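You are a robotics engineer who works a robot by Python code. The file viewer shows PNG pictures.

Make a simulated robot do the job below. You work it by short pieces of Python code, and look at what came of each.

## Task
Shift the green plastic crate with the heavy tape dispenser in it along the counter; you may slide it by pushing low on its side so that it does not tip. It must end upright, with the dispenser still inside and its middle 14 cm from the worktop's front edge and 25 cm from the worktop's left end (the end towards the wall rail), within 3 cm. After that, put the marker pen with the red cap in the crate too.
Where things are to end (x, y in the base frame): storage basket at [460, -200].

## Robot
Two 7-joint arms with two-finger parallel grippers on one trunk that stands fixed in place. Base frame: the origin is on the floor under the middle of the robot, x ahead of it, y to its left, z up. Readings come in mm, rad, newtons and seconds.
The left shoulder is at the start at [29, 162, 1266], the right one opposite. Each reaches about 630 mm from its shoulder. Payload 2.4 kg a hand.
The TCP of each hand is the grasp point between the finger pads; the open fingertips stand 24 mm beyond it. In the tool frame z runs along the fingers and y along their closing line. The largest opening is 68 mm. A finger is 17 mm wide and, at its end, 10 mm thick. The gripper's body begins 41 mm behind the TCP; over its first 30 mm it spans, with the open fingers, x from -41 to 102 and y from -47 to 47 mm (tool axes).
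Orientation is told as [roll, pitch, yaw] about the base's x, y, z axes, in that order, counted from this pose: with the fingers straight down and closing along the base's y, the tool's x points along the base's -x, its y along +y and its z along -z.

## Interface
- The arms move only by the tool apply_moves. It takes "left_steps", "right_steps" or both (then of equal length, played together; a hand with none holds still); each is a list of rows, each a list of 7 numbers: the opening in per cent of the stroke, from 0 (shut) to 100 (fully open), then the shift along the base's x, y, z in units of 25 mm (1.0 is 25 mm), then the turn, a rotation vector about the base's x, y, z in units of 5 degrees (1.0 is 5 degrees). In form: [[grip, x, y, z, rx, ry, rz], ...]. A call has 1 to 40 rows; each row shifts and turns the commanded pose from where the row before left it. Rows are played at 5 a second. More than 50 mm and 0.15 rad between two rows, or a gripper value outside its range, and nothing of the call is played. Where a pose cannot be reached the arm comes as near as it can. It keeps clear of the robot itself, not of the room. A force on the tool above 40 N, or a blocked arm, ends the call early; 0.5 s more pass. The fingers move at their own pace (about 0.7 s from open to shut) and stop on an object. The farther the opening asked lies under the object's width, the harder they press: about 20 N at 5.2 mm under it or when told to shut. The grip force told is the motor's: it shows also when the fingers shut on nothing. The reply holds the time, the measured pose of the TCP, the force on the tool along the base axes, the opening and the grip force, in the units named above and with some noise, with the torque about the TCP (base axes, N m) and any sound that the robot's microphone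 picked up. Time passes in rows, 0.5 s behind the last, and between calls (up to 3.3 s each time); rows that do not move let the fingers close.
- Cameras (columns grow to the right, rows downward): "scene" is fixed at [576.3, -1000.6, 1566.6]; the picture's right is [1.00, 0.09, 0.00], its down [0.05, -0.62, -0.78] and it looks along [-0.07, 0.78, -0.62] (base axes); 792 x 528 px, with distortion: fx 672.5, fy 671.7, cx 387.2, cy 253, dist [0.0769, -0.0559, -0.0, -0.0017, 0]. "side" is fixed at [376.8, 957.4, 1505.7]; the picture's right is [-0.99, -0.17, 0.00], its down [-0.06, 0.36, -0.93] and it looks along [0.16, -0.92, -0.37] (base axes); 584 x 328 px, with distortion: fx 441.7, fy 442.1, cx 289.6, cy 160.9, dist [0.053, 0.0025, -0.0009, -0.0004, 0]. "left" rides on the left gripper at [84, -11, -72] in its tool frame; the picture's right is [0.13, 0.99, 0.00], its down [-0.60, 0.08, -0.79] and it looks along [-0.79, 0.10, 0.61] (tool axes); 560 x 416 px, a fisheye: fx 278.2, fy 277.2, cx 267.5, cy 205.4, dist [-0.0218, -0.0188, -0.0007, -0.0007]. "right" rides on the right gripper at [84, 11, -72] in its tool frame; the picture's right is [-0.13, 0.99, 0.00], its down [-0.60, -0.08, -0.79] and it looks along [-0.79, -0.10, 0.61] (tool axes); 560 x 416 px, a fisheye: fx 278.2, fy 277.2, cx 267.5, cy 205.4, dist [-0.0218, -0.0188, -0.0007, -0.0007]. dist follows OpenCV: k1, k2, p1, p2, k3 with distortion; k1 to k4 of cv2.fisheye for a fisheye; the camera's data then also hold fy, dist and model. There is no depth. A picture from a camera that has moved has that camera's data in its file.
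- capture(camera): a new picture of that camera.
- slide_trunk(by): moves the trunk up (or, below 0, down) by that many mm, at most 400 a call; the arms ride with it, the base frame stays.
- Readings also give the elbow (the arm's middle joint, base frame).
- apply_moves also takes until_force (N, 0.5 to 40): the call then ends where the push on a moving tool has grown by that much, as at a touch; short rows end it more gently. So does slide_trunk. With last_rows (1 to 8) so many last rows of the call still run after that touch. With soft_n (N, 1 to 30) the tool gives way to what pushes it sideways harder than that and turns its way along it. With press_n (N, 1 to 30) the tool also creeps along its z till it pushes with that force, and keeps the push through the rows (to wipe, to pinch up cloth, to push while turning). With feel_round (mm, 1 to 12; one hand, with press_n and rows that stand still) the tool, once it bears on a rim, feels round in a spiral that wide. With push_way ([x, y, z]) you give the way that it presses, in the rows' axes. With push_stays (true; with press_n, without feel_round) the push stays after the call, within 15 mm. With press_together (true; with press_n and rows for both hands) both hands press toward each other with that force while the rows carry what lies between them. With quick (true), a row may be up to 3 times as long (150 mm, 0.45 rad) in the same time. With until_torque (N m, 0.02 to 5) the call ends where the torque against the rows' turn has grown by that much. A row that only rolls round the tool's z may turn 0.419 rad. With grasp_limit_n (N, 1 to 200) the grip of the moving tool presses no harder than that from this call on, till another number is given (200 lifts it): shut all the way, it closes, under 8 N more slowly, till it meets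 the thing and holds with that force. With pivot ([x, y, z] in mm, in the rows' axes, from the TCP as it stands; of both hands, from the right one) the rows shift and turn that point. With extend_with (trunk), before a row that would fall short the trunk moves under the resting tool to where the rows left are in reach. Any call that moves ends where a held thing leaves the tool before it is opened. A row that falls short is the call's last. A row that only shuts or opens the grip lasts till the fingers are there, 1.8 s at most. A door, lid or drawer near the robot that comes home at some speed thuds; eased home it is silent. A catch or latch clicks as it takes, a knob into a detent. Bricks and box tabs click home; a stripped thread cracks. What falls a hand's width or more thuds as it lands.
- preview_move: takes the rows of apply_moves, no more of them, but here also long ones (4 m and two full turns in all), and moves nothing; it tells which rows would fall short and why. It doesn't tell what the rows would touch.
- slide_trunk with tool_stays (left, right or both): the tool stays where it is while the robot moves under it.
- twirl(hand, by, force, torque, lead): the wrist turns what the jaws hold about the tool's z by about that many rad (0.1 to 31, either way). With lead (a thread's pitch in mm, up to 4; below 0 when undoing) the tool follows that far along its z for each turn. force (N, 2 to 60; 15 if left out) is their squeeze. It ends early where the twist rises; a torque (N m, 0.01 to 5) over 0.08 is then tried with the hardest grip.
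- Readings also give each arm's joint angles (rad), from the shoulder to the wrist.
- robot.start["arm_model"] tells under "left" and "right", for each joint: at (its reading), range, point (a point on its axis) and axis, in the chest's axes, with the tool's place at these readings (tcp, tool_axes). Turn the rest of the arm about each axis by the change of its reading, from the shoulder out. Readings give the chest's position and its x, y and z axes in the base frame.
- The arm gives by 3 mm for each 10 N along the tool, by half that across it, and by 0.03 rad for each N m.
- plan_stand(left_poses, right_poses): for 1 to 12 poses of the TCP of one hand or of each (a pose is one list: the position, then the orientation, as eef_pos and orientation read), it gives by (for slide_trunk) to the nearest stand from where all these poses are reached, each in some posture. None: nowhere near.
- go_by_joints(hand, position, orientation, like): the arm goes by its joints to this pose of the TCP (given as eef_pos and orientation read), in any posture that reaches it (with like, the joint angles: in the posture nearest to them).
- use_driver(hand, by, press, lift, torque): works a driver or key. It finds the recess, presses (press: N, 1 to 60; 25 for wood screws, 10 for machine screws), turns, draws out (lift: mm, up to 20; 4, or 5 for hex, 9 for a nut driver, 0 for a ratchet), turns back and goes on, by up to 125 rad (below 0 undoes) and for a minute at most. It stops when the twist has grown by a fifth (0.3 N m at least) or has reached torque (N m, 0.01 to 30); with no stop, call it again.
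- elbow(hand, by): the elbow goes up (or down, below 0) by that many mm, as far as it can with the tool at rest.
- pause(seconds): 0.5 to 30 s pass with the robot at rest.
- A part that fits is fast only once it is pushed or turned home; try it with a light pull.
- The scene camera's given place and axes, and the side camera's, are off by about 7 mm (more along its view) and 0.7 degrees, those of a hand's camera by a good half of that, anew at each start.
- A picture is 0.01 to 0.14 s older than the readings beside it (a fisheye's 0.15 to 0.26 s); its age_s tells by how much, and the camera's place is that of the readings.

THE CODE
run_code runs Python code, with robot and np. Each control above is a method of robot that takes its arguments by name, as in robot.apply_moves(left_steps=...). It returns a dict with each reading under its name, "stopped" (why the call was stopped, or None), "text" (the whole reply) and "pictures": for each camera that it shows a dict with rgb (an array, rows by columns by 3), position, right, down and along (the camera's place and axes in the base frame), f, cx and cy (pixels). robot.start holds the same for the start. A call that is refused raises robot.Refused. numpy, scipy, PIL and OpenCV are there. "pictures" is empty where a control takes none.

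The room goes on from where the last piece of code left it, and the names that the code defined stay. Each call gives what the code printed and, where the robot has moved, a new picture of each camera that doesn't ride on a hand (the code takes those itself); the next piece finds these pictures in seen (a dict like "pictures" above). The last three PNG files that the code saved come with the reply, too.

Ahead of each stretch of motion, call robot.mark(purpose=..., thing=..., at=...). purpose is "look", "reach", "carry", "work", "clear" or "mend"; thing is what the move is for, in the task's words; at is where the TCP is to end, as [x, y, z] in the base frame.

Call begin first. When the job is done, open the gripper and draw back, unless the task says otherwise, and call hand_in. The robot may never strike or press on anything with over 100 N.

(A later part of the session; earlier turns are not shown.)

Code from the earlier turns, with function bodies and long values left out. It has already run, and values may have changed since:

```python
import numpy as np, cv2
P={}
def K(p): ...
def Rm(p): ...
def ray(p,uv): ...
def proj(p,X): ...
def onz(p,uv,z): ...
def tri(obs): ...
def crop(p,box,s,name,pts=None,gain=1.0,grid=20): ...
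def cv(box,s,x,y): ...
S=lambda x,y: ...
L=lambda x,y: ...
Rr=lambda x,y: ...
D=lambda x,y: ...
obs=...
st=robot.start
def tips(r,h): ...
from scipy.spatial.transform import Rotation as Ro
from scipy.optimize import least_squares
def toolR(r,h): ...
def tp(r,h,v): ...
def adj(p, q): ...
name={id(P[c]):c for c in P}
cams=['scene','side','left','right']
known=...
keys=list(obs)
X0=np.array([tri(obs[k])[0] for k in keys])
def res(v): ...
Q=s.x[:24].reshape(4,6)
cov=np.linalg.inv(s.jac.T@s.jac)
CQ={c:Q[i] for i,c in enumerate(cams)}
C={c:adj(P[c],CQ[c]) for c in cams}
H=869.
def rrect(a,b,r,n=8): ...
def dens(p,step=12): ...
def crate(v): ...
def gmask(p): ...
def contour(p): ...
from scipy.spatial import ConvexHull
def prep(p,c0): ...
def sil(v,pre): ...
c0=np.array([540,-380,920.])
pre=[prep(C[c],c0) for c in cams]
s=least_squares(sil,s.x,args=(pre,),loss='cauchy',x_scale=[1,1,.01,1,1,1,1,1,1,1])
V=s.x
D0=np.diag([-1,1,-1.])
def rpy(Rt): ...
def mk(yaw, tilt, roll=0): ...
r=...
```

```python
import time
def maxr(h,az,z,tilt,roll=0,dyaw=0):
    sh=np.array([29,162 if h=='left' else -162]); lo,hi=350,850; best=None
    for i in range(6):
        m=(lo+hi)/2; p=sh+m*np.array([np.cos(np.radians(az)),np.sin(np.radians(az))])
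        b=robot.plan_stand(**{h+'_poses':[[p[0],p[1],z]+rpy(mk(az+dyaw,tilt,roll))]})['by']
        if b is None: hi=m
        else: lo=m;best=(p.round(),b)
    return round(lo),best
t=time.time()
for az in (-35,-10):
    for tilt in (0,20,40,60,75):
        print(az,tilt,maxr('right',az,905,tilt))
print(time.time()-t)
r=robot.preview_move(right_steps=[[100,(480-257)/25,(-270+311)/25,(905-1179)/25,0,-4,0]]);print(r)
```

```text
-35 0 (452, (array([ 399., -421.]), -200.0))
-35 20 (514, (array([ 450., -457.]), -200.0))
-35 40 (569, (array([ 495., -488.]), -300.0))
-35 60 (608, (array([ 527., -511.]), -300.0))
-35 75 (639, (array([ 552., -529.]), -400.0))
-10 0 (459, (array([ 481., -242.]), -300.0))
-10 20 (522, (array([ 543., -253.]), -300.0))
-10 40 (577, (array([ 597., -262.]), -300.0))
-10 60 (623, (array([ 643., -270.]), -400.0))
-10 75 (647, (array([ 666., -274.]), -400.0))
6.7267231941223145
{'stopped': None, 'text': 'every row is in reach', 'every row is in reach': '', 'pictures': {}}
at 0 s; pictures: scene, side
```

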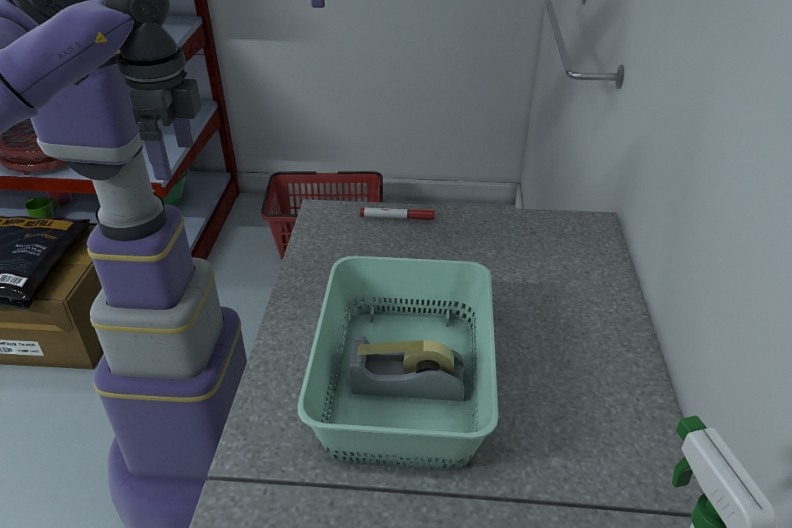

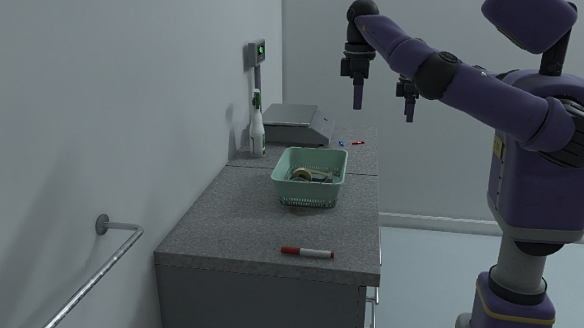

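```python
S=lambda x,y:(C['scene'],cv((270,180),4,x,y))
L=lambda x,y:(C['left'],cv((0,0),4,x,y))
Rr=lambda x,y:(C['right'],cv((110,20),3.5,x,y))
Dd=lambda x,y:(C['side'],cv((260,130),8,x,y))
print('cutter +y front',tri([S(345,625),L(295,232)]))
print('cutter -y front',tri([S(318,745),L(220,247),Rr(388,497)]))
print('tape end',tri([S(353,680),L(254,255),Rr(448,509)]))
print('roll top',tri([S(625,662),Dd(335,303)]))
for o in (S(330,853),S(775,882),L(345,190),L(395,415),S(408,570),S(710,585)): print(onz(*o,H+4).round(1))
print('rib top',tri([S(411,510),Dd(515,598)]))
for z in (920,):
  for tilt in (0,5,10,15):
    lo,hi=440,560
    for i in range(7):
        m=(lo+hi)/2; b=robot.plan_stand(right_poses=[[m,-290,z]+rpy(mk(-15,tilt))])['by']
        if b is None: hi=m
        else: lo=m;bb=b
    print(z,tilt,lo,bb)
crop(C['scene'],(325,250,425,350),10,'a.png',gain=1.2,grid=10)
crop(C['left'],(20,20,150,130),8,'b.png',gain=1.4,grid=10)
```

```text
cutter +y front (array([ 473.40149956, -364.44720852,  926.65506763]), [1.1, 1.1])
cutter -y front (array([ 472.20824818, -417.07858407,  926.03819728]), [0.3, 0.6, 0.7])
tape end (array([ 480.17108749, -390.78814768,  929.69121574]), [0.8, 1.3, 1.5])
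roll top (array([ 572.04525975, -392.26471761,  946.31126904]), [3.2, 3.2])
[ 474.1 -416.4  873. ]
[ 620.9 -416.6  873. ]
[ 473.1 -367.9  873. ]
[ 617.6 -364.3  873. ]
[ 485.6 -280.4  873. ]
[ 597.5 -279.5  873. ]
rib top (array([ 484.77143151, -259.25184901,  883.73282014]), [0.1, 0.1])
920 0 470.9375 -200.0
920 5 486.875 -300.0
920 10 501.875 -300.0
920 15 517.8125 -300.0
at 0 s; pictures: scene, side, a.png, b.png
```

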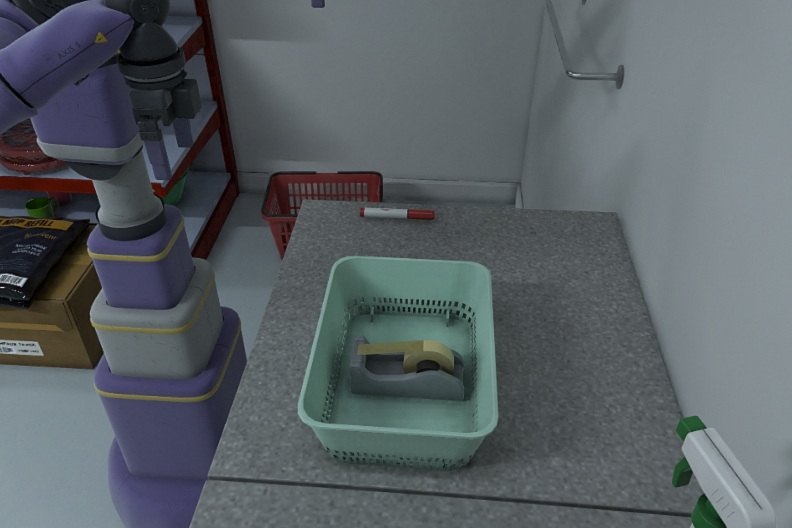

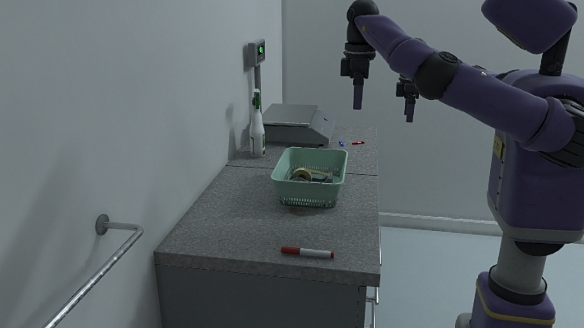

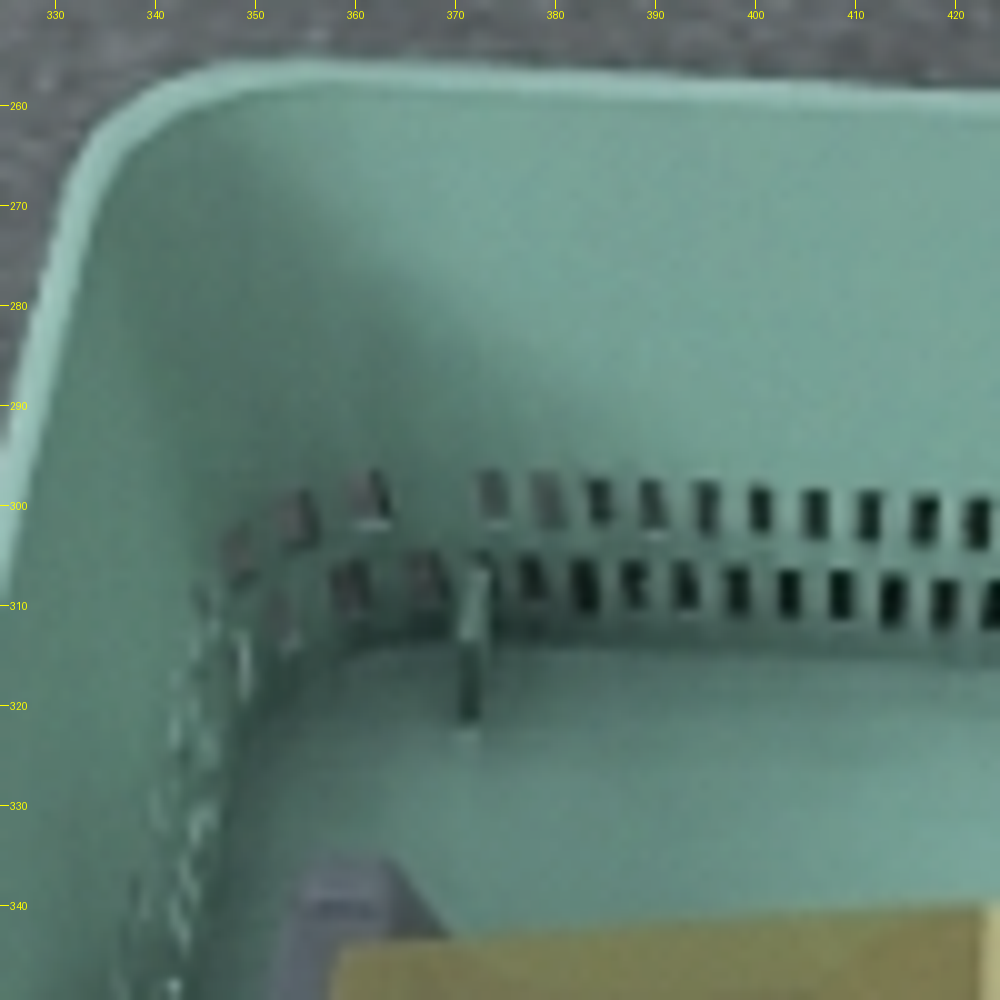

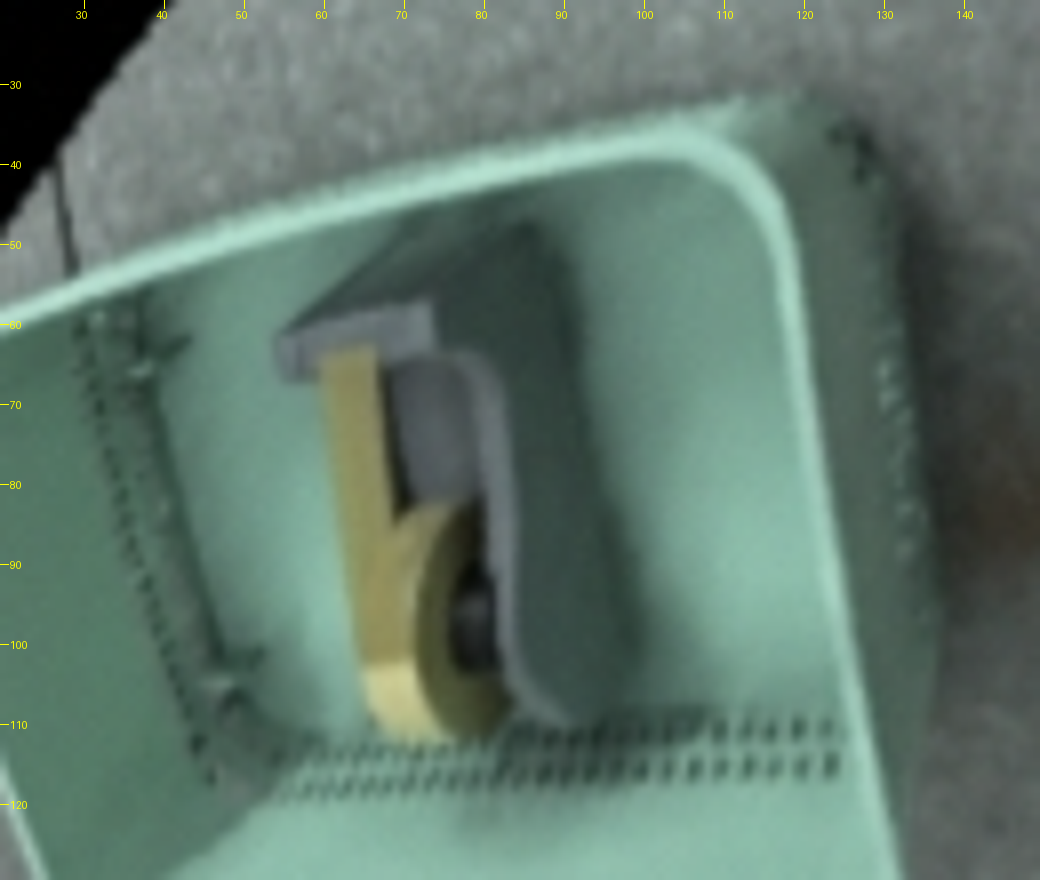

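```python
def boxpts(x0,x1,y0,y1,z0,z1,st=6):
    xs=np.linspace(x0,x1,max(2,int((x1-x0)/st)+1));ys=np.linspace(y0,y1,max(2,int((y1-y0)/st)+1));zs=np.linspace(z0,z1,max(2,int((z1-z0)/st)+1))
    G=np.array(np.meshgrid(xs,ys,zs,indexing='ij')).reshape(3,-1).T
    m=np.isin(G[:,0],[x0,x1])|np.isin(G[:,1],[y0,y1])|np.isin(G[:,2],[z0,z1]); return G[m]
def fing(w):
    a=np.vstack([boxpts(-8.5,8.5,w/2,w/2+10,4,24),boxpts(-10,10,w/2,w/2+12,-41,4)]); return np.vstack([a,a*[1,-1,1]])
BODY=np.vstack([boxpts(-41,102,-47,47,-71,-41,7),boxpts(-45,110,-50,50,-120,-71,12)])
def wall(X,c):
    R=Ro.from_euler('z',-c[2]).as_matrix(); Y=(X-[c[0],c[1],H])@R.T
    h=np.clip(Y[:,2],0,99); a=89+18*h/99; b=127+20*h/99; r=28
    qx=abs(Y[:,0])-(a-r); qy=abs(Y[:,1])-(b-r)
    s=np.hypot(np.maximum(qx,0),np.maximum(qy,0))+np.minimum(np.maximum(qx,qy),0)-r
    t=np.where(h>90,5.5,2.5); d=np.maximum(-s,s-t); up=Y[:,2]-99
    return np.where(up>0,np.hypot(np.maximum(d,0),up),d),s,Y
def disp(X,c):
    _,_,Y=wall(X,c); o=[]
    for lo,hi in(([-69,-27,0],[80,26,60]),([0,-12,0],[66,12,82])):
        q=np.maximum(np.array(lo)-Y,Y-np.array(hi)); o.append(np.linalg.norm(np.maximum(q,0),axis=1)+np.minimum(q.max(1),0))
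    return np.min(o)
c_now=[541,-390.5,0]
def evalp(Rt,w,xr,hz):
    F=fing(w)@Rt.T; B=BODY@Rt.T
    tipc=np.array([[0,sy*(w/2+5),24] for sy in(-1,1)])@Rt.T
    k=np.argmax(tipc@[-.39,.92,0])
    p=np.array([541+xr-tipc[k,0],-390.5+95-tipc[k,1],H+hz-F[:,2].min()])
    for i in range(4):
        d,s,Y=wall(F+p,c_now); s=np.where(Y[:,2]<99,s,-99); p[1]-=s.max()
    j=np.argmax(s); wr=p-166*Rt[:,2]
    return p,Y[j],wall(B+p,c_now)[0].min(),disp(np.vstack([F,B])+p,c_now),np.hypot(wr[0]-29,wr[1]+162)
out=[]
t=time.time()
for yaw in range(-180,180,15):
  best=None
  for w in (0,68):
    for pit in (5,10,15,20,25):
      for rol in (-10,0,10,20,30,40):
        Rt=(Ro.from_euler('x',rol,degrees=True)*Ro.from_euler('y',-pit,degrees=True)*Ro.from_euler('z',yaw,degrees=True)).as_matrix()@D0
        p,cp,cw,cd,r=evalp(Rt,w,-58,28)
        if r<452 and cp[2]<42:
            sc=min(cw,cd)
            if best is None or sc>best[0]: best=(round(sc,1),w,pit,rol,p.round(),cp.round(),round(cw,1),round(cd,1),round(r))
  print(yaw,best)
print(time.time()-t)
```

```text
-180 (np.float64(-1.5), 0, 25, 10, array([ 473., -271.,  924.]), array([-66., 130.,  31.]), np.float64(-1.5), np.float64(48.7), 398)
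-165 (np.float64(-1.1), 0, 20, 40, array([ 476., -278.,  923.]), array([-67., 135.,  39.]), np.float64(-1.1), np.float64(17.9), 446)
-150 (np.float64(-1.3), 68, 25, 0, array([ 491., -299.,  931.]), array([-54., 128.,  34.]), np.float64(-1.3), np.float64(21.2), 415)
-135 (np.float64(-1.2), 68, 15, 0, array([ 503., -294.,  930.]), array([-56., 133.,  31.]), np.float64(-1.2), np.float64(30.8), 451)
-120 (np.float64(-1.4), 0, 25, 10, array([ 477., -273.,  924.]), array([-58., 132.,  34.]), np.float64(-1.4), np.float64(39.4), 402)
-105 (np.float64(0.1), 68, 20, 10, array([ 510., -283.,  934.]), array([-60., 134.,  32.]), np.float64(0.1), np.float64(44.8), 449)
-90 (np.float64(-1.0), 68, 20, 10, array([ 511., -272.,  936.]), array([-63., 133.,  31.]), np.float64(-1.0), np.float64(54.3), 447)
-75 (np.float64(-1.9), 0, 20, 30, array([ 479., -275.,  924.]), array([-65., 134.,  35.]), np.float64(-1.9), np.float64(34.4), 437)
-60 (np.float64(-1.3), 0, 15, 0, array([ 473., -269.,  924.]), array([-58., 134.,  32.]), np.float64(-1.3), np.float64(54.9), 415)
-45 (np.float64(-1.1), 0, 15, 10, array([ 473., -273.,  923.]), array([-60., 134.,  34.]), np.float64(-1.1), np.float64(34.2), 425)
-30 (np.float64(-1.4), 0, 20, 20, array([ 472., -276.,  924.]), array([-63., 128.,  37.]), np.float64(-1.4), np.float64(21.5), 421)
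-15 (np.float64(-1.7), 0, 15, 10, array([ 476., -273.,  924.]), array([-65., 134.,  33.]), np.float64(-1.7), np.float64(42.1), 427)
0 (np.float64(-0.4), 68, 15, 0, array([ 477., -302.,  922.]), array([-66., 133.,  28.]), np.float64(-0.4), np.float64(16.7), 428)
15 (np.float64(-1.0), 68, 15, 10, array([ 487., -303.,  927.]), array([-51., 135.,  42.]), np.float64(-1.0), np.float64(13.2), 448)
30 (np.float64(-1.2), 0, 20, 10, array([ 477., -273.,  923.]), array([-53., 134.,  34.]), np.float64(-1.2), np.float64(36.5), 415)
45 (np.float64(-1.4), 68, 20, 10, array([ 501., -299.,  927.]), array([-56., 134.,  34.]), np.float64(-1.4), np.float64(14.8), 446)
60 (np.float64(-2.1), 68, 20, 10, array([ 507., -292.,  931.]), array([-58., 134.,  33.]), np.float64(-2.1), np.float64(14.1), 449)
75 (np.float64(-2.0), 0, 15, 10, array([ 481., -272.,  924.]), array([-61., 133.,  32.]), np.float64(-2.0), np.float64(15.4), 432)
90 (np.float64(-1.4), 68, 20, 0, array([ 511., -266.,  935.]), array([-63., 133.,  28.]), np.float64(-1.4), np.float64(32.8), 438)
105 (np.float64(-2.1), 0, 25, 0, array([ 477., -267.,  924.]), array([-47., 134.,  36.]), np.float64(-2.1), np.float64(34.1), 392)
120 (np.float64(-1.7), 0, 15, 20, array([ 473., -275.,  924.]), array([-58., 135.,  39.]), np.float64(-1.7), np.float64(-0.7), 434)
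135 (np.float64(-1.3), 0, 15, 20, array([ 473., -276.,  924.]), array([-60., 135.,  37.]), np.float64(-1.3), np.float64(5.2), 435)
150 (np.float64(-1.4), 0, 20, 20, array([ 472., -276.,  924.]), array([-63., 128.,  37.]), np.float64(-1.4), np.float64(16.6), 421)
165 (np.float64(-0.9), 0, 15, 20, array([ 476., -276.,  924.]), array([-65., 134.,  36.]), np.float64(-0.9), np.float64(15.5), 437)
1.1630184650421143
at 0 s; pictures: none, as the robot has not moved
```

```python
from scipy.optimize import minimize
def RT(yaw,pit,rol): return (Ro.from_euler('x',rol,degrees=True)*Ro.from_euler('y',-pit,degrees=True)*Ro.from_euler('z',yaw,degrees=True)).as_matrix()@D0
t=time.time()
for yaw in range(-180,180,15):
  for w in (0,68):
    best=None
    for xr in (-45,-55):
      for pit in (0,3,6,9,12,16,20):
        for rol in (-5,0,5,10,15,20,30):
          Rt=RT(yaw,pit,rol)
          for hz in (24,30,36,42,48):
            p,cp,cw,cd,r=evalp(Rt,w,xr,hz)
            if r>456: break
            if cw>=4 and cd>6:
              if best is None or cp[2]<best[0]: best=(float(round(cp[2])),xr,pit,rol,hz,p.round(),cp.round(),float(round(cw,1)),float(round(cd,1)),round(r))
              break
    print(yaw,w,best)
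print(time.time()-t)
```

```text
-180 0 (42.0, -55, 6, 0, 42, array([ 483., -265.,  936.]), array([-63., 135.,  42.]), 4.2, 70.1, 449)
-180 68 (48.0, -45, 9, -5, 48, array([ 492., -295.,  946.]), array([-53., 137.,  48.]), 7.6, 23.0, 453)
-165 0 (45.0, -55, 6, 5, 42, array([ 485., -268.,  936.]), array([-48., 136.,  45.]), 5.2, 57.9, 455)
-165 68 (51.0, -55, 12, 0, 48, array([ 491., -298.,  945.]), array([-48., 137.,  51.]), 5.9, 22.0, 448)
-150 0 (50.0, -55, 6, 0, 48, array([ 486., -266.,  942.]), array([-50., 137.,  50.]), 9.6, 64.4, 452)
-150 68 (46.0, -45, 16, 0, 42, array([ 508., -297.,  942.]), array([-40., 136.,  46.]), 5.6, 25.6, 454)
-135 0 (49.0, -55, 6, 0, 48, array([ 487., -267.,  942.]), array([-53., 137.,  49.]), 9.5, 65.1, 453)
-135 68 (40.0, -45, 20, 0, 36, array([ 514., -293.,  940.]), array([-43., 135.,  40.]), 4.0, 34.9, 447)
-120 0 (49.0, -55, 6, 0, 48, array([ 488., -266.,  942.]), array([-55., 137.,  49.]), 9.3, 68.6, 454)
-120 68 (44.0, -55, 16, 0, 42, array([ 512., -284.,  946.]), array([-55., 136.,  44.]), 7.7, 51.3, 454)
-105 0 (48.0, -45, 9, -5, 48, array([ 497., -262.,  943.]), array([-48., 137.,  48.]), 6.8, 82.0, 450)
-105 68 (40.0, -55, 20, 10, 36, array([ 513., -281.,  942.]), array([-57., 135.,  40.]), 6.3, 50.0, 452)
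-90 0 (48.0, -45, 9, -5, 48, array([ 497., -260.,  943.]), array([-50., 137.,  48.]), 6.7, 86.0, 450)
-90 68 (40.0, -55, 20, 15, 36, array([ 514., -273.,  944.]), array([-60., 135.,  40.]), 7.0, 53.9, 455)
-75 0 (50.0, -55, 6, -5, 48, array([ 488., -262.,  943.]), array([-43., 137.,  50.]), 9.4, 80.3, 450)
-75 68 (69.0, -55, 16, -5, 48, array([ 516., -268.,  952.]), array([ 20., 141.,  69.]), 6.0, 74.0, 450)
-60 0 (43.0, -55, 3, 0, 42, array([ 480., -267.,  936.]), array([-55., 136.,  43.]), 6.0, 61.8, 455)
-60 68 None
-45 0 (43.0, -55, 6, 0, 42, array([ 480., -268.,  936.]), array([-57., 136.,  43.]), 4.3, 58.8, 446)
-45 68 None
-30 0 (49.0, -55, 6, 0, 48, array([ 481., -267.,  942.]), array([-60., 137.,  49.]), 9.8, 66.3, 447)
-30 68 (61.0, -45, 9, 0, 42, array([ 473., -323.,  939.]), array([-99.,  31.,  61.]), 5.7, 8.9, 448)
-15 0 (49.0, -55, 9, 0, 48, array([ 481., -265.,  942.]), array([-62., 137.,  49.]), 7.5, 72.3, 438)
-15 68 (44.0, -55, 6, 0, 42, array([ 473., -299.,  937.]), array([-62., 136.,  44.]), 5.4, 18.6, 449)
0 0 (42.0, -55, 6, -5, 42, array([ 483., -263.,  937.]), array([-63., 135.,  42.]), 4.1, 77.7, 446)
0 68 (48.0, -45, 9, -5, 48, array([ 492., -295.,  946.]), array([-53., 137.,  48.]), 6.6, 23.0, 453)
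15 0 (50.0, -55, 6, 0, 48, array([ 485., -265.,  942.]), array([-48., 137.,  50.]), 9.3, 69.3, 450)
15 68 (51.0, -55, 12, 0, 48, array([ 491., -298.,  945.]), array([-48., 137.,  51.]), 5.1, 22.0, 448)
30 0 (50.0, -55, 6, 0, 48, array([ 486., -266.,  942.]), array([-50., 137.,  50.]), 9.3, 60.8, 452)
30 68 (70.0, -55, 12, -5, 48, array([ 500., -293.,  949.]), array([-54., 141.,  70.]), 6.9, 27.3, 452)
45 0 (49.0, -55, 6, 0, 48, array([ 487., -267.,  942.]), array([-53., 137.,  49.]), 9.3, 53.7, 453)
45 68 (69.0, -55, 16, -5, 48, array([ 506., -288.,  952.]), array([-58., 141.,  69.]), 4.9, 39.5, 445)
60 0 (49.0, -55, 6, 0, 48, array([ 488., -266.,  942.]), array([-55., 137.,  49.]), 9.2, 52.5, 454)
60 68 (68.0, -55, 20, -5, 48, array([ 510., -280.,  955.]), array([-63., 141.,  68.]), 4.0, 57.2, 436)
75 0 (48.0, -45, 9, -5, 48, array([ 497., -262.,  943.]), array([-48., 137.,  48.]), 6.7, 55.6, 450)
75 68 (42.0, -55, 16, -5, 42, array([ 516., -272.,  947.]), array([-58., 135.,  42.]), 4.2, 53.0, 451)
90 0 (48.0, -45, 9, -5, 48, array([ 497., -260.,  943.]), array([-50., 137.,  48.]), 6.8, 52.9, 450)
90 68 (40.0, -55, 20, 15, 36, array([ 514., -273.,  944.]), array([-60., 135.,  40.]), 6.4, 14.7, 455)
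105 0 (50.0, -55, 6, -5, 48, array([ 488., -262.,  943.]), array([-43., 137.,  50.]), 9.3, 53.9, 450)
105 68 (69.0, -55, 16, -5, 48, array([ 516., -268.,  952.]), array([ 20., 141.,  69.]), 5.7, 59.1, 450)
120 0 (43.0, -55, 3, 0, 42, array([ 480., -267.,  936.]), array([-55., 136.,  43.]), 6.0, 38.2, 455)
120 68 None
135 0 (43.0, -55, 6, 0, 42, array([ 480., -268.,  936.]), array([-57., 136.,  43.]), 4.1, 38.5, 446)
135 68 None
150 0 (49.0, -55, 6, 0, 48, array([ 481., -267.,  942.]), array([-60., 137.,  49.]), 9.8, 43.7, 447)
150 68 (61.0, -45, 9, 0, 42, array([ 473., -323.,  939.]), array([-99.,  31.,  61.]), 5.7, 8.9, 448)
165 0 (49.0, -55, 9, 0, 48, array([ 481., -265.,  942.]), array([-62., 137.,  49.]), 7.5, 61.3, 438)
165 68 (44.0, -55, 6, 0, 42, array([ 473., -299.,  937.]), array([-62., 136.,  44.]), 5.4, 18.6, 449)
7.9204912185668945
at 0 s; pictures: none, as the robot has not moved
```

```python
poses={'push0':[484,-285,938]+rpy(RT(90,6,0)),'pushhi':[478,-295,1012]+rpy(RT(90,8,0)),'push1':[403,-80,938]+rpy(RT(90,6,0)),
'pick':[498,0,897]+rpy(RT(180,20,-4)),'pickhi':[490,0,1010]+rpy(RT(180,20,-4)),'place':[460,-130,902]+rpy(RT(180,20,0))}
for k,p in poses.items(): print(k,robot.plan_stand(right_poses=[p])['by'])
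print(robot.plan_stand(right_poses=list(poses.values()))['by'])
# rim centre line, hand-picked on all sides
rim=[S(255,350),S(228,455),S(190,605),S(150,770),S(122,900),S(350,309),S(560,319),S(790,331),S(879,400),S(889,650),S(901,900),S(230,980),S(500,1001),S(790,1023),
L(130,223),L(250,182),L(390,152),L(473,220),L(490,340),L(512,460),L(450,568),L(200,570),L(50,370),L(90,490),
Rr(340,494),Rr(500,473),Rr(680,456),Rr(789,520),Rr(776,680),Rr(600,757),Rr(350,772),
Dd(200,408),Dd(400,420),Dd(560,429),Dd(300,140),Dd(600,157),Dd(150,255),Dd(684,290)]
def rr(v):
    x,y,th,a,b,z=v; o=[]
    for p,uv in rim:
        X=onz(p,uv,z); Y=Ro.from_euler('z',-th).apply(X-[x,y,z]); r=28
        qx=abs(Y[0])-(a-r); qy=abs(Y[1])-(b-r); o.append(np.hypot(max(qx,0),max(qy,0))+min(max(qx,qy),0)-r)
    return o
s=least_squares(rr,[541,-390,0,110,149,967],loss='soft_l1',x_scale=[1,1,.01,1,1,1]);print(s.x.round(3),np.round(s.fun,1))
for pit,rol,hz in[(6,0,43),(6,0,45),(6,3,43),(7,4,43),(7,0,45)]: print(pit,rol,hz,evalp(RT(90,pit,rol),0,-57,hz))
```

```text
push0 -200.0
pushhi -100.0
push1 -100.0
pick None
pickhi None
place -200.0
None
[ 5.41521e+02 -3.90853e+02 -1.00000e-03  1.10840e+02  1.49880e+02
  9.64294e+02] [-0.5  0.   0.5  0.5 -0.6 -0.1 -0.  -0.4 -0.8 -1.6 -1.8 -1.2 -0.1  0.5
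  0.4  2.5  2.  -1.7 -1.9 -2.2  1.2  0.5  2.4  3.5 -2.5 -0.9 -0.4  1.7
  1.9 -0.   0.7  3.2  1.5 -0.3 -0.8 -1.1  0.7 -0.2]
6 0 43 (array([ 486.46392636, -263.31313131,  936.91381012]), array([-61.97260948, 135.68686869,  43.        ]), np.float64(4.7763700580345585), np.float64(36.31101959385861), np.float64(451.6227412862502))
6 0 45 (array([ 486.46392636, -262.90909091,  938.91381012]), array([-61.97260948, 136.09090909,  45.        ]), np.float64(6.7763700580345585), np.float64(38.20625119687873), np.float64(451.53227403867226))
6 3 43 (array([ 486.46392636, -264.42563079,  937.32452224]), array([-61.97260948, 135.86660833,  43.88971126]), np.float64(1.399305963300776), np.float64(30.831655878031683), np.float64(453.910082900631))
7 4 43 (array([ 486.03786652, -264.79954628,  937.5717354 ]), array([-61.96273076, 135.92643637,  44.18586005]), np.float64(-0.0924581554452999), np.float64(30.28005368061102), np.float64(451.51266497483266))
7 0 45 (array([ 486.03786652, -262.90909091,  939.03980107]), array([-61.96273076, 136.09090909,  45.        ]), np.float64(6.006334150695466), np.float64(39.36341205233296), np.float64(448.3118169084931))
at 0 s; pictures: scene, side
```

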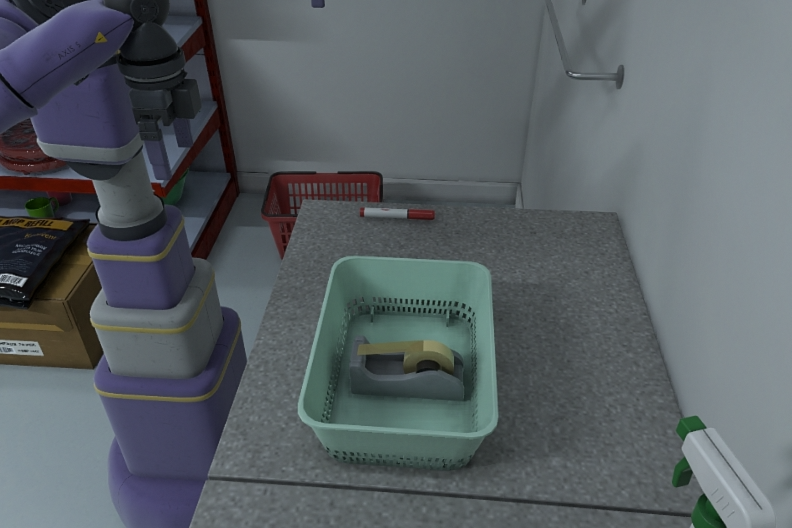

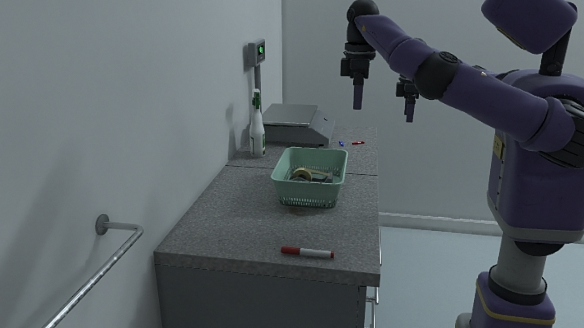

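```python
for h in('right','left'):
  for yaw in (0,180):
    for x in (470,485,500):
      print(h,yaw,x,[[robot.plan_stand(**{h+'_poses':[[x,0,897]+rpy(RT(yaw,pit,rol))]})['by'] for pit in(10,15,20,25,30)] for rol in(0,-4)])
AM=robot.start['arm_model']
def fk(h,q,cp,ca):
    m=AM[h]; R=np.eye(3);t=np.zeros(3); pts=[]
    for i in range(7):
        a=np.array(m['axis'][i]);p=np.array(m['point'][i]); pts.append(R@p+t)
        Ri=Ro.from_rotvec(a/np.linalg.norm(a)*(q[i]-m['at'][i])).as_matrix(); t=R@(p-Ri@p)+t; R=R@Ri
    A=np.array(ca).T
    return cp+A@(R@np.array(m['tcp'])+t),A@R@np.array(m['tool_axes']).T,np.array([cp+A@p for p in pts])
def ik(h,p,Rt,q0,cp,ca):
    rg=np.array(AM[h]['range']); q0=np.clip(q0,rg[:,0]+1e-3,rg[:,1]-1e-3)
    def f(q):
        P_,R_,_=fk(h,q,cp,ca); return np.r_[P_-p,200*Ro.from_matrix(R_@Rt.T).as_rotvec(),.5*(q-q0)]
    s=least_squares(f,q0,bounds=(rg[:,0],rg[:,1])); return s.x,np.linalg.norm(s.fun[:6])
cp=np.array(st['chest position'])+[0,0,-170];ca=st['chest axes']
q=np.array(st['right_joint angles'])
for k in('pushhi','push0','push1','pickhi','pick','place'):
    p=poses[k]; q,e=ik('right',np.array(p[:3]),Ro.from_euler('xyz',p[3:]).as_matrix()@D0,q,cp,ca); print(k,q.round(2),round(e,1),fk('right',q,cp,ca)[2][3].round())
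```

```text
right 0 470 [[None, -100.0, -100.0, -100.0, -100.0], [None, -100.0, -100.0, -100.0, -100.0]]
right 0 485 [[None, None, -100.0, -100.0, -100.0], [None, None, None, -100.0, -100.0]]
right 0 500 [[None, None, None, None, -100.0], [None, None, None, None, -100.0]]
right 180 470 [[None, -100.0, -100.0, -100.0, -100.0], [None, -100.0, -100.0, -100.0, -100.0]]
right 180 485 [[None, None, -100.0, -100.0, -100.0], [None, None, None, -100.0, -100.0]]
right 180 500 [[None, None, None, None, -100.0], [None, None, None, None, -100.0]]
left 0 470 [[-300.0, -300.0, -300.0, -300.0, -200.0], [-300.0, -300.0, -300.0, -300.0, -200.0]]
left 0 485 [[-300.0, -300.0, -300.0, -300.0, -300.0], [-300.0, -300.0, -300.0, -300.0, -300.0]]
left 0 500 [[None, -300.0, -300.0, -300.0, -300.0], [None, -300.0, -300.0, -300.0, -300.0]]
left 180 470 [[-300.0, -300.0, -300.0, -300.0, -200.0], [-300.0, -300.0, -300.0, -300.0, -200.0]]
left 180 485 [[-300.0, -300.0, -300.0, -300.0, -300.0], [-300.0, -300.0, -300.0, -300.0, -300.0]]
left 180 500 [[None, -300.0, -300.0, -300.0, -300.0], [None, -300.0, -300.0, -300.0, -300.0]]
pushhi [ 1.61  0.55 -0.96  0.63  1.05 -1.78 -1.59] 0.0 [ 243. -269. 1112.]
push0 [ 1.45  0.51 -0.96  0.6   1.05 -1.64 -1.58] 0.0 [ 247. -261. 1077.]
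push1 [ 1.22  0.4  -0.97  1.54  1.08 -1.92 -0.65] 0.0 [ 247. -235. 1024.]
pickhi [ 1.64 -0.05 -1.21  0.77  1.03 -1.64 -2.41] 0.0 [ 266. -125. 1112.]
pick [ 1.41 -0.07 -1.3   0.71  0.94 -1.39 -2.39] 0.0 [ 262. -121. 1055.]
place [ 1.28  0.58 -1.22  1.46  1.03 -1.46 -2.33] 0.0 [ 234. -273. 1036.]
at 0 s; pictures: scene, side
```

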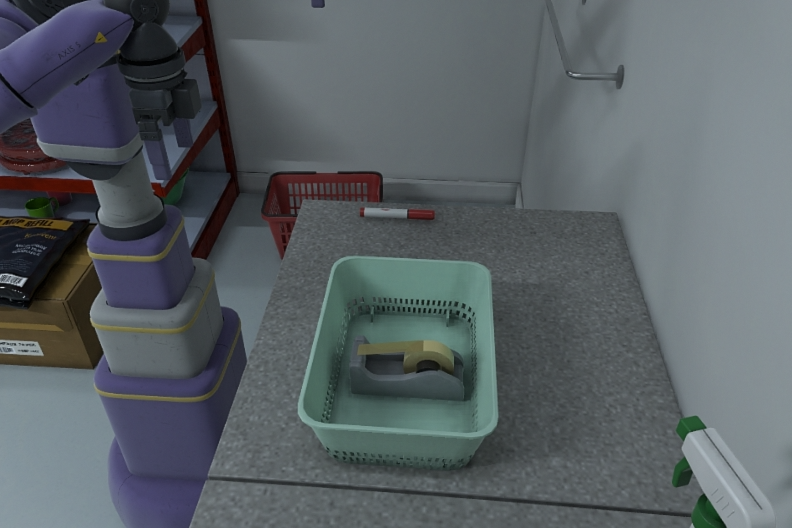

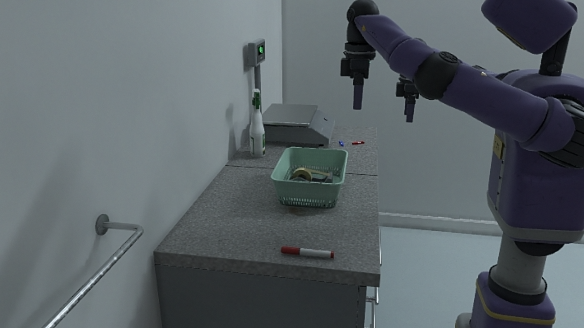

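```python
from scipy.interpolate import PchipInterpolator
from scipy.spatial.transform import Slerp
def show(r):
    print('stopped',r['stopped'],'t',r['t'])
    for h in('left','right'): print(h,r[h+'_eef_pos'],r[h+'_orientation'],'F',r[h+'_contact_force'],'M',r[h+'_moment'],'w',r[h+'_gripper_width'],r[h+'_grasp_force'],'q',r[h+'_joint angles'],'el',r[h+'_elbow'])
    print('chest',r['chest position'],r['chest axes'][0])
robot.mark(purpose='reach',thing='green plastic crate',at=[484,-280,938])
last=robot.slide_trunk(by=-170); show(last)
```

```text
stopped None t 2.6
left [395.6, -19.0, 1116.3] [0.005, 0.0, 0.002] F [-0.5, -0.1, -0.3] M [-0.02, -0.02, 0.02] w 67.9 0.0 q [2.044, 0.021, -1.274, 0.981, 1.723, -2.016, 1.051] el [269.0, 142.7, 1185.2]
right [256.1, -309.6, 1009.7] [0.0, 0.002, 0.0] F [0.1, 0.3, 0.1] M [-0.02, -0.02, 0.01] w 68.0 0.1 q [0.635, 1.726, -0.229, 2.157, 1.852, -1.744, 0.552] el [54.8, -400.4, 1131.0]
chest [33.2, -2.3, 1094.9] [0.9935, 0.0003, -0.1136]
at 3 s; pictures: scene, side
```

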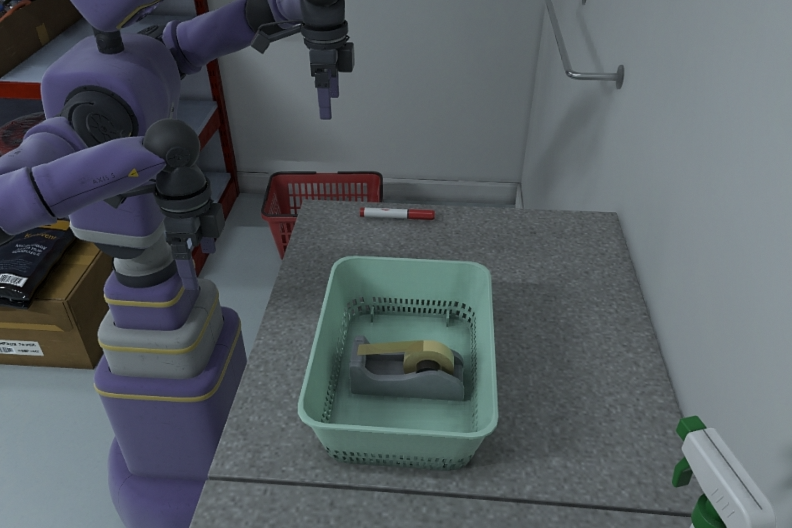

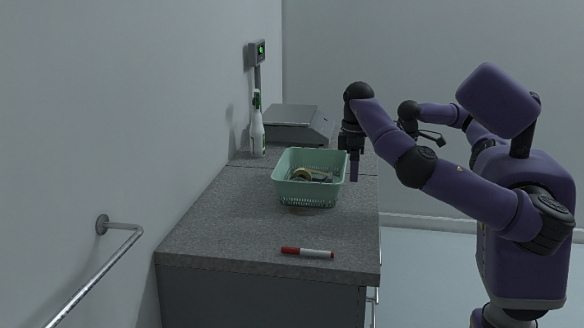

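```python
def snap(cs=cams):
    o={};rd={}
    for c in cs:
        r=robot.capture(camera=c); o[c]=r['pictures'][c]
    return o
P1=snap(); st1=last
C1={c:adj(P1[c],CQ[c]) for c in cams}
pts=np.vstack([tips(last,'left'),tips(last,'right')]+[[tp(last,h,v) for v in([84,s*11,-72],[102,s*11,-71],[102,0,-41],[-41,0,-41],[0,-47,-41],[0,47,-41])] for h,s in(('left',-1),('right',1))])
crop(C1['scene'],(230,0,380,130),7,'a.png',pts=pts,gain=1.6,grid=10)
crop(C1['left'],(0,20,420,280),3,'b.png',pts=np.vstack([crate(V)[::2],[[433.5,0.3,878],[570,1,878]],tips(last,'left')]),gain=1.3)
crop(C1['right'],(0,100,560,330),2.4,'c.png',pts=np.vstack([crate(V)[::2],tips(last,'right')]),gain=1.2)
```

```text
at 3 s; pictures: a.png, b.png, c.png
```

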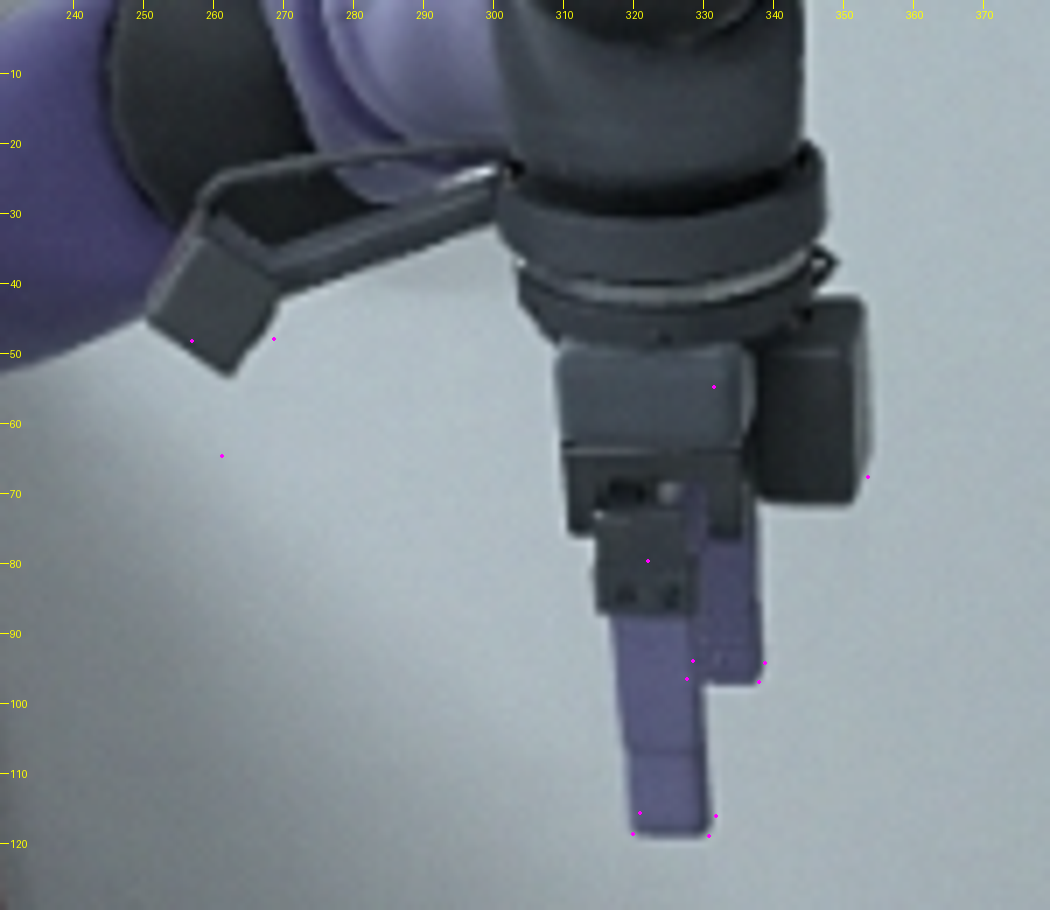

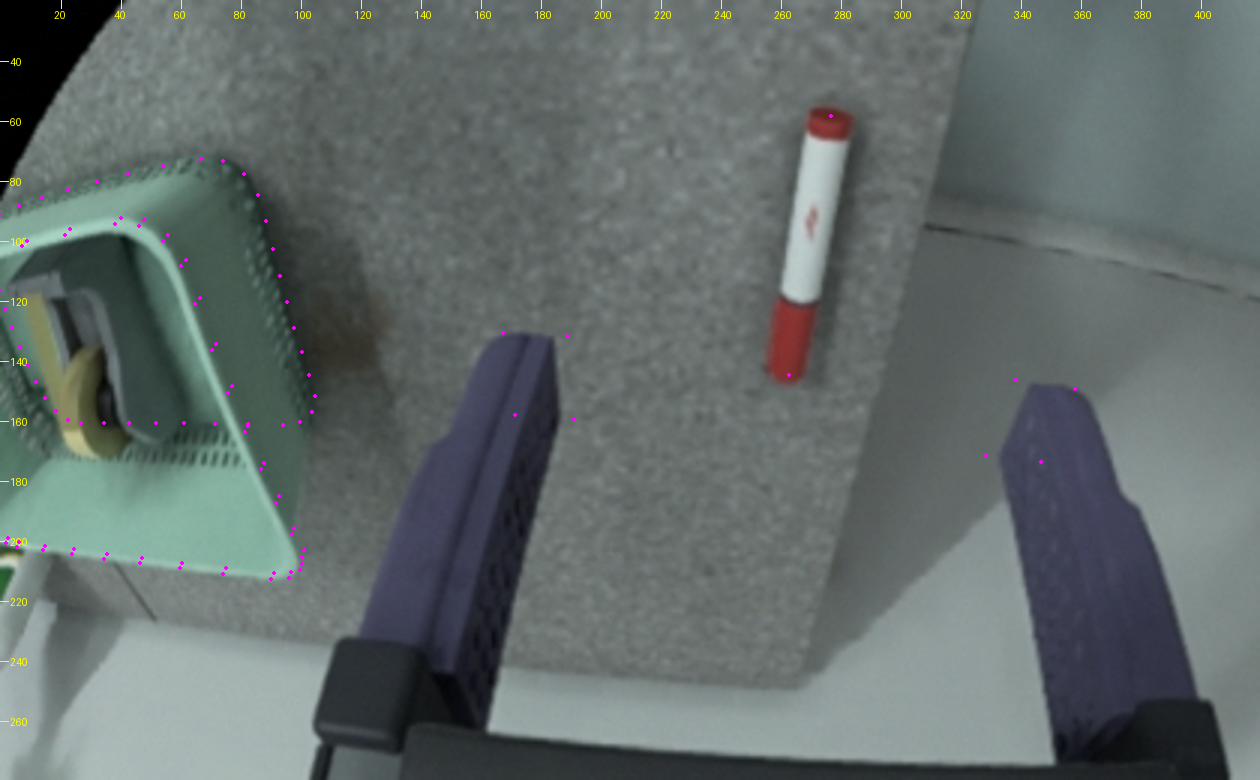

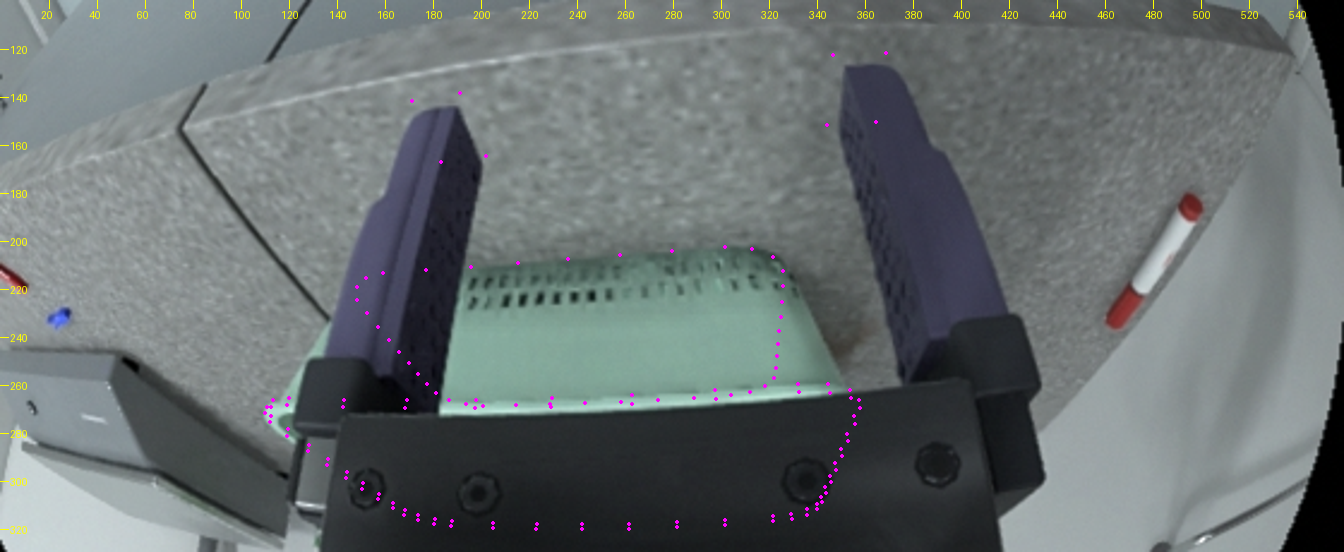

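```python
def body(w):
    car=boxpts(-11,11,w/2-2,w/2+15,-41,-27,4)
    br=np.vstack([boxpts(-4,4,-12,26,-9,9)+[35+50*t,0,-108+28*t] for t in np.linspace(0,1,10)])
    th=np.linspace(0,2*np.pi,36); disc=np.vstack([np.c_[39*np.cos(th),39*np.sin(th),np.full(36,z)] for z in(-88,-95,-102,-110,-120,-130)])
    return np.vstack([boxpts(-22,22,-45,45,-88,-41,4),boxpts(-41,-22,-22,22,-85,-41,4),car,car*[1,-1,1],boxpts(80,112,-3,25,-92,-58,4),br,disc])
BODY=body(0)
for pit,rol,hz in[(4,0,41),(5,15,33),(6,20,30),(6,20,32),(7,25,28),(7,25,30)]: print(pit,rol,hz,[np.round(a,1) for a in evalp(RT(0,pit,rol),0,-52,hz)])
def path(r,h,way,n=None,vmax=32,wmax=.11,ease=True):
    """way: list of (pos,R,grip); smooth curve through them from the measured pose"""
    p0=np.array(r[h+'_eef_pos']);R0=toolR(r,h)
    Ps=np.array([p0]+[np.array(w[0],float) for w in way]); Rs=Ro.from_matrix([R0]+[w[1] for w in way])
    ds=np.maximum(np.linalg.norm(np.diff(Ps,axis=0),axis=1)/vmax,(Rs[1:]*Rs[:-1].inv()).magnitude()/wmax)+1e-6
    s=np.r_[0,np.cumsum(ds)]
    if n is None: n=int(np.ceil(s[-1]))+(2 if ease else 0)
    wv=np.ones(n)
    if ease and n>=5: wv[[0,-1]]=.3; wv[[1,-2]]=.7
    u=np.clip(np.r_[0,np.cumsum(wv)]/wv.sum()*s[-1],0,s[-1])
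    X=PchipInterpolator(s,Ps)(u); RR=Slerp(s,Rs)(u); rows=[]
    for i in range(n):
        k=min(np.searchsorted(s,u[i+1]-1e-9)-1,len(way)-1)
        rows.append([float(way[k][2])]+list(map(float,(X[i+1]-X[i])/25))+list(map(float,np.degrees((RR[i+1]*RR[i].inv()).as_rotvec())/5)))
    return rows,X,RR.as_matrix()
def clear(X,RR,w,c):
    o=[]
    for p,R in zip(X,RR):
        F=fing(w)@R.T+p;B=body(w)@R.T+p
        o.append((*p.round(),round(wall(F,c)[0].min(),1),round(wall(B,c)[0].min(),1),round(disp(np.vstack([F,B]),c),1),round(min(F[:,2].min(),B[:,2].min())-H,1)))
    print(np.array(o))
np.set_printoptions(suppress=True,linewidth=150)
Rp=RT(0,6,20)
rowsR,X,RR=path(last,'right',[([440,-300,1016],RT(0,6,18),0),([484,-296,990],Rp,0),([486,-290,928],Rp,0)],vmax=28)
rowsL,XL,_=path(last,'left',[([320,215,1085],D0,100)],n=len(rowsR))
clear(X,RR,0,c_now)
extra=[[0,0,18/25,0,0,0,0]]+[[0,-81/25/6,186/25/6,0,0,0,0]]*6
print(len(rowsR),robot.preview_move(right_steps=rowsR+extra,left_steps=rowsL+[[100,0,0,0,0,0,0]]*7)['text'])
```

```text
4 0 41 [array([ 487.3, -265.2,  934.5]), array([-60.5, 135.3,  41. ]), np.float64(5.2), np.float64(70.8), np.float64(458.5)]
5 15 33 [array([ 486.9, -271.8,  928.4]), array([-60.5, 134.7,  38.2]), np.float64(8.0), np.float64(46.9), np.float64(469.0)]
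6 20 30 [array([ 486.5, -273.9,  925.7]), array([-60.5, 134.4,  36.8]), np.float64(9.3), np.float64(39.4), np.float64(471.3)]
6 20 32 [array([ 486.5, -273.5,  927.7]), array([-60.5, 134.8,  38.8]), np.float64(10.9), np.float64(40.7), np.float64(471.1)]
7 25 28 [array([ 486.1, -275.7,  923.8]), array([-60.4, 134.4,  36.5]), np.float64(11.8), np.float64(33.3), np.float64(473.8)]
7 25 30 [array([ 486.1, -275.3,  925.8]), array([-60.4, 134.8,  38.5]), np.float64(13.2), np.float64(34.5), np.float64(473.6)]
[[ 256.  -310.  1010.   164.9  155.1  215.5  116.7]
 [ 265.  -309.  1010.   156.   148.2  208.8  117.3]
 [ 286.  -309.  1012.   135.6  132.9  192.9  118.5]
 [ 314.  -307.  1014.   107.4  113.7  167.9  119.7]
 [ 342.  -306.  1015.    80.4   98.6  144.9  120.4]
 [ 369.  -305.  1016.    55.    88.   124.5  120.7]
 [ 395.  -303.  1016.    32.9   75.7  107.7  120.7]
 [ 420.  -301.  1016.    23.    70.5   95.6  120.5]
 [ 445.  -300.  1016.    21.5   67.3   89.2  119.9]
 [ 474.  -298.  1003.    35.    58.2   81.   107.3]
 [ 484.  -295.   984.    33.2   44.2   74.    88.5]
 [ 486.  -293.   959.    25.7   28.2   54.6   63.8]
 [ 486.  -291.   938.    19.4   24.1   35.7   42.3]
 [ 486.  -290.   928.    16.5   20.7   28.    32.3]]
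13 every row is in reach
at 3 s; pictures: scene, side
```

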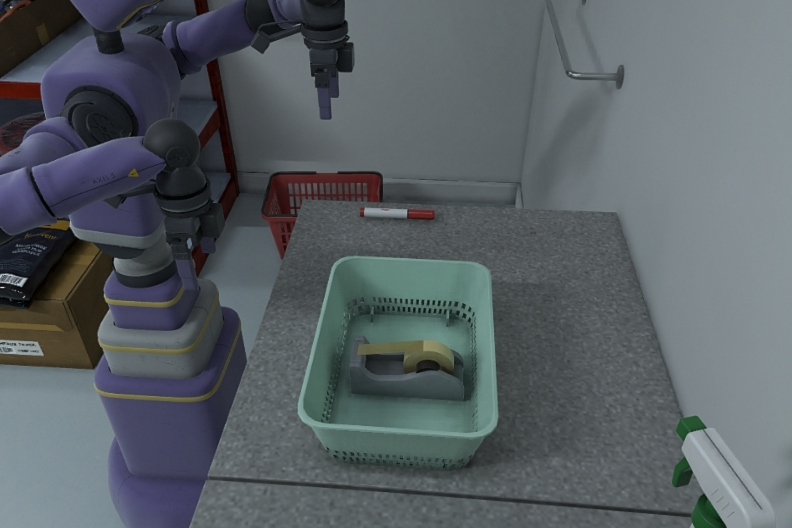

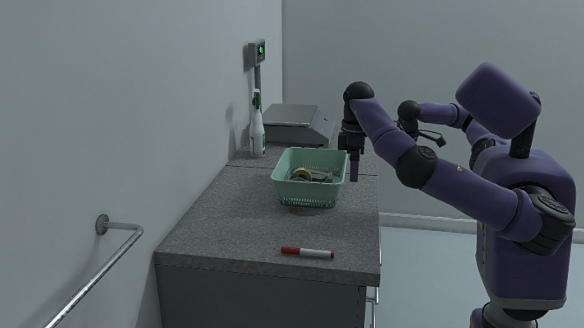

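```python
Rp=RT(0,9,20)
print([np.round(a,1) for a in evalp(Rp,0,-54,29)])
rowsR,X,RR=path(last,'right',[([440,-296,1016],RT(0,9,18),0),([484,-290,990],Rp,0),([488,-287,925],Rp,0)],vmax=26)
rowsL,XL,_=path(last,'left',[([320,215,1085],D0,100)],n=len(rowsR))
clear(X[-7:],RR[-7:],0,c_now)
tx=robot.preview_move(right_steps=rowsR,left_steps=rowsL)['text'];print(tx)
if tx.startswith('every row'):
    robot.mark(purpose='reach',thing='green plastic crate',at=[488,-287,925])
    last=robot.apply_moves(right_steps=rowsR,left_steps=rowsL); show(last)
    P2=snap(); C2={c:adj(P2[c],CQ[c]) for c in cams}
    crop(C2['scene'],(240,170,530,490),3.5,'a.png',pts=tips(last,'right'),gain=1.3)
    crop(C2['right'],(0,0,560,416),2,'b.png',pts=crate(V)[::2],gain=1.1)
```

```text
[array([ 483.2, -274.2,  924.9]), array([-62.4, 134.2,  35.8]), np.float64(7.0), np.float64(38.8), np.float64(460.2)]
[[ 432.  -297.  1016.    21.2   68.5   94.3  120.2]
 [ 457.  -294.  1012.    25.1   63.5   90.   116.3]
 [ 480.  -291.   997.    30.8   52.    83.4  101. ]
 [ 486.  -289.   979.    25.7   38.2   73.4   82.8]
 [ 487.  -288.   955.    19.4   26.    51.2   58.7]
 [ 488.  -287.   934.    14.8   21.6   34.3   38.4]
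 [ 488.  -287.   925.    12.8   15.5   27.8   29.1]]
every row is in reach
stopped None t 6.6
left [317.5, 217.1, 1085.5] [-0.002, -0.001, 0.002] F [-0.1, 0.7, -0.8] M [0.02, -0.05, 0.02] w 67.9 0.0 q [2.271, 1.073, -1.632, 1.888, 1.993, -1.906, 0.881] el [165.3, 358.0, 1169.8]
right [488.2, -287.5, 924.2] [0.352, -0.149, -0.053] F [0.8, 0.3, -0.8] M [0.02, 0.01, 0.02] w 0.0 15.5 q [1.4, 0.709, -0.876, 0.744, 1.405, -1.597, -0.024] el [238.3, -304.2, 1057.5]
chest [32.9, -0.5, 1096.0] [0.9935, 0.0, -0.1141]
at 7 s; pictures: scene, side, a.png, b.png
```

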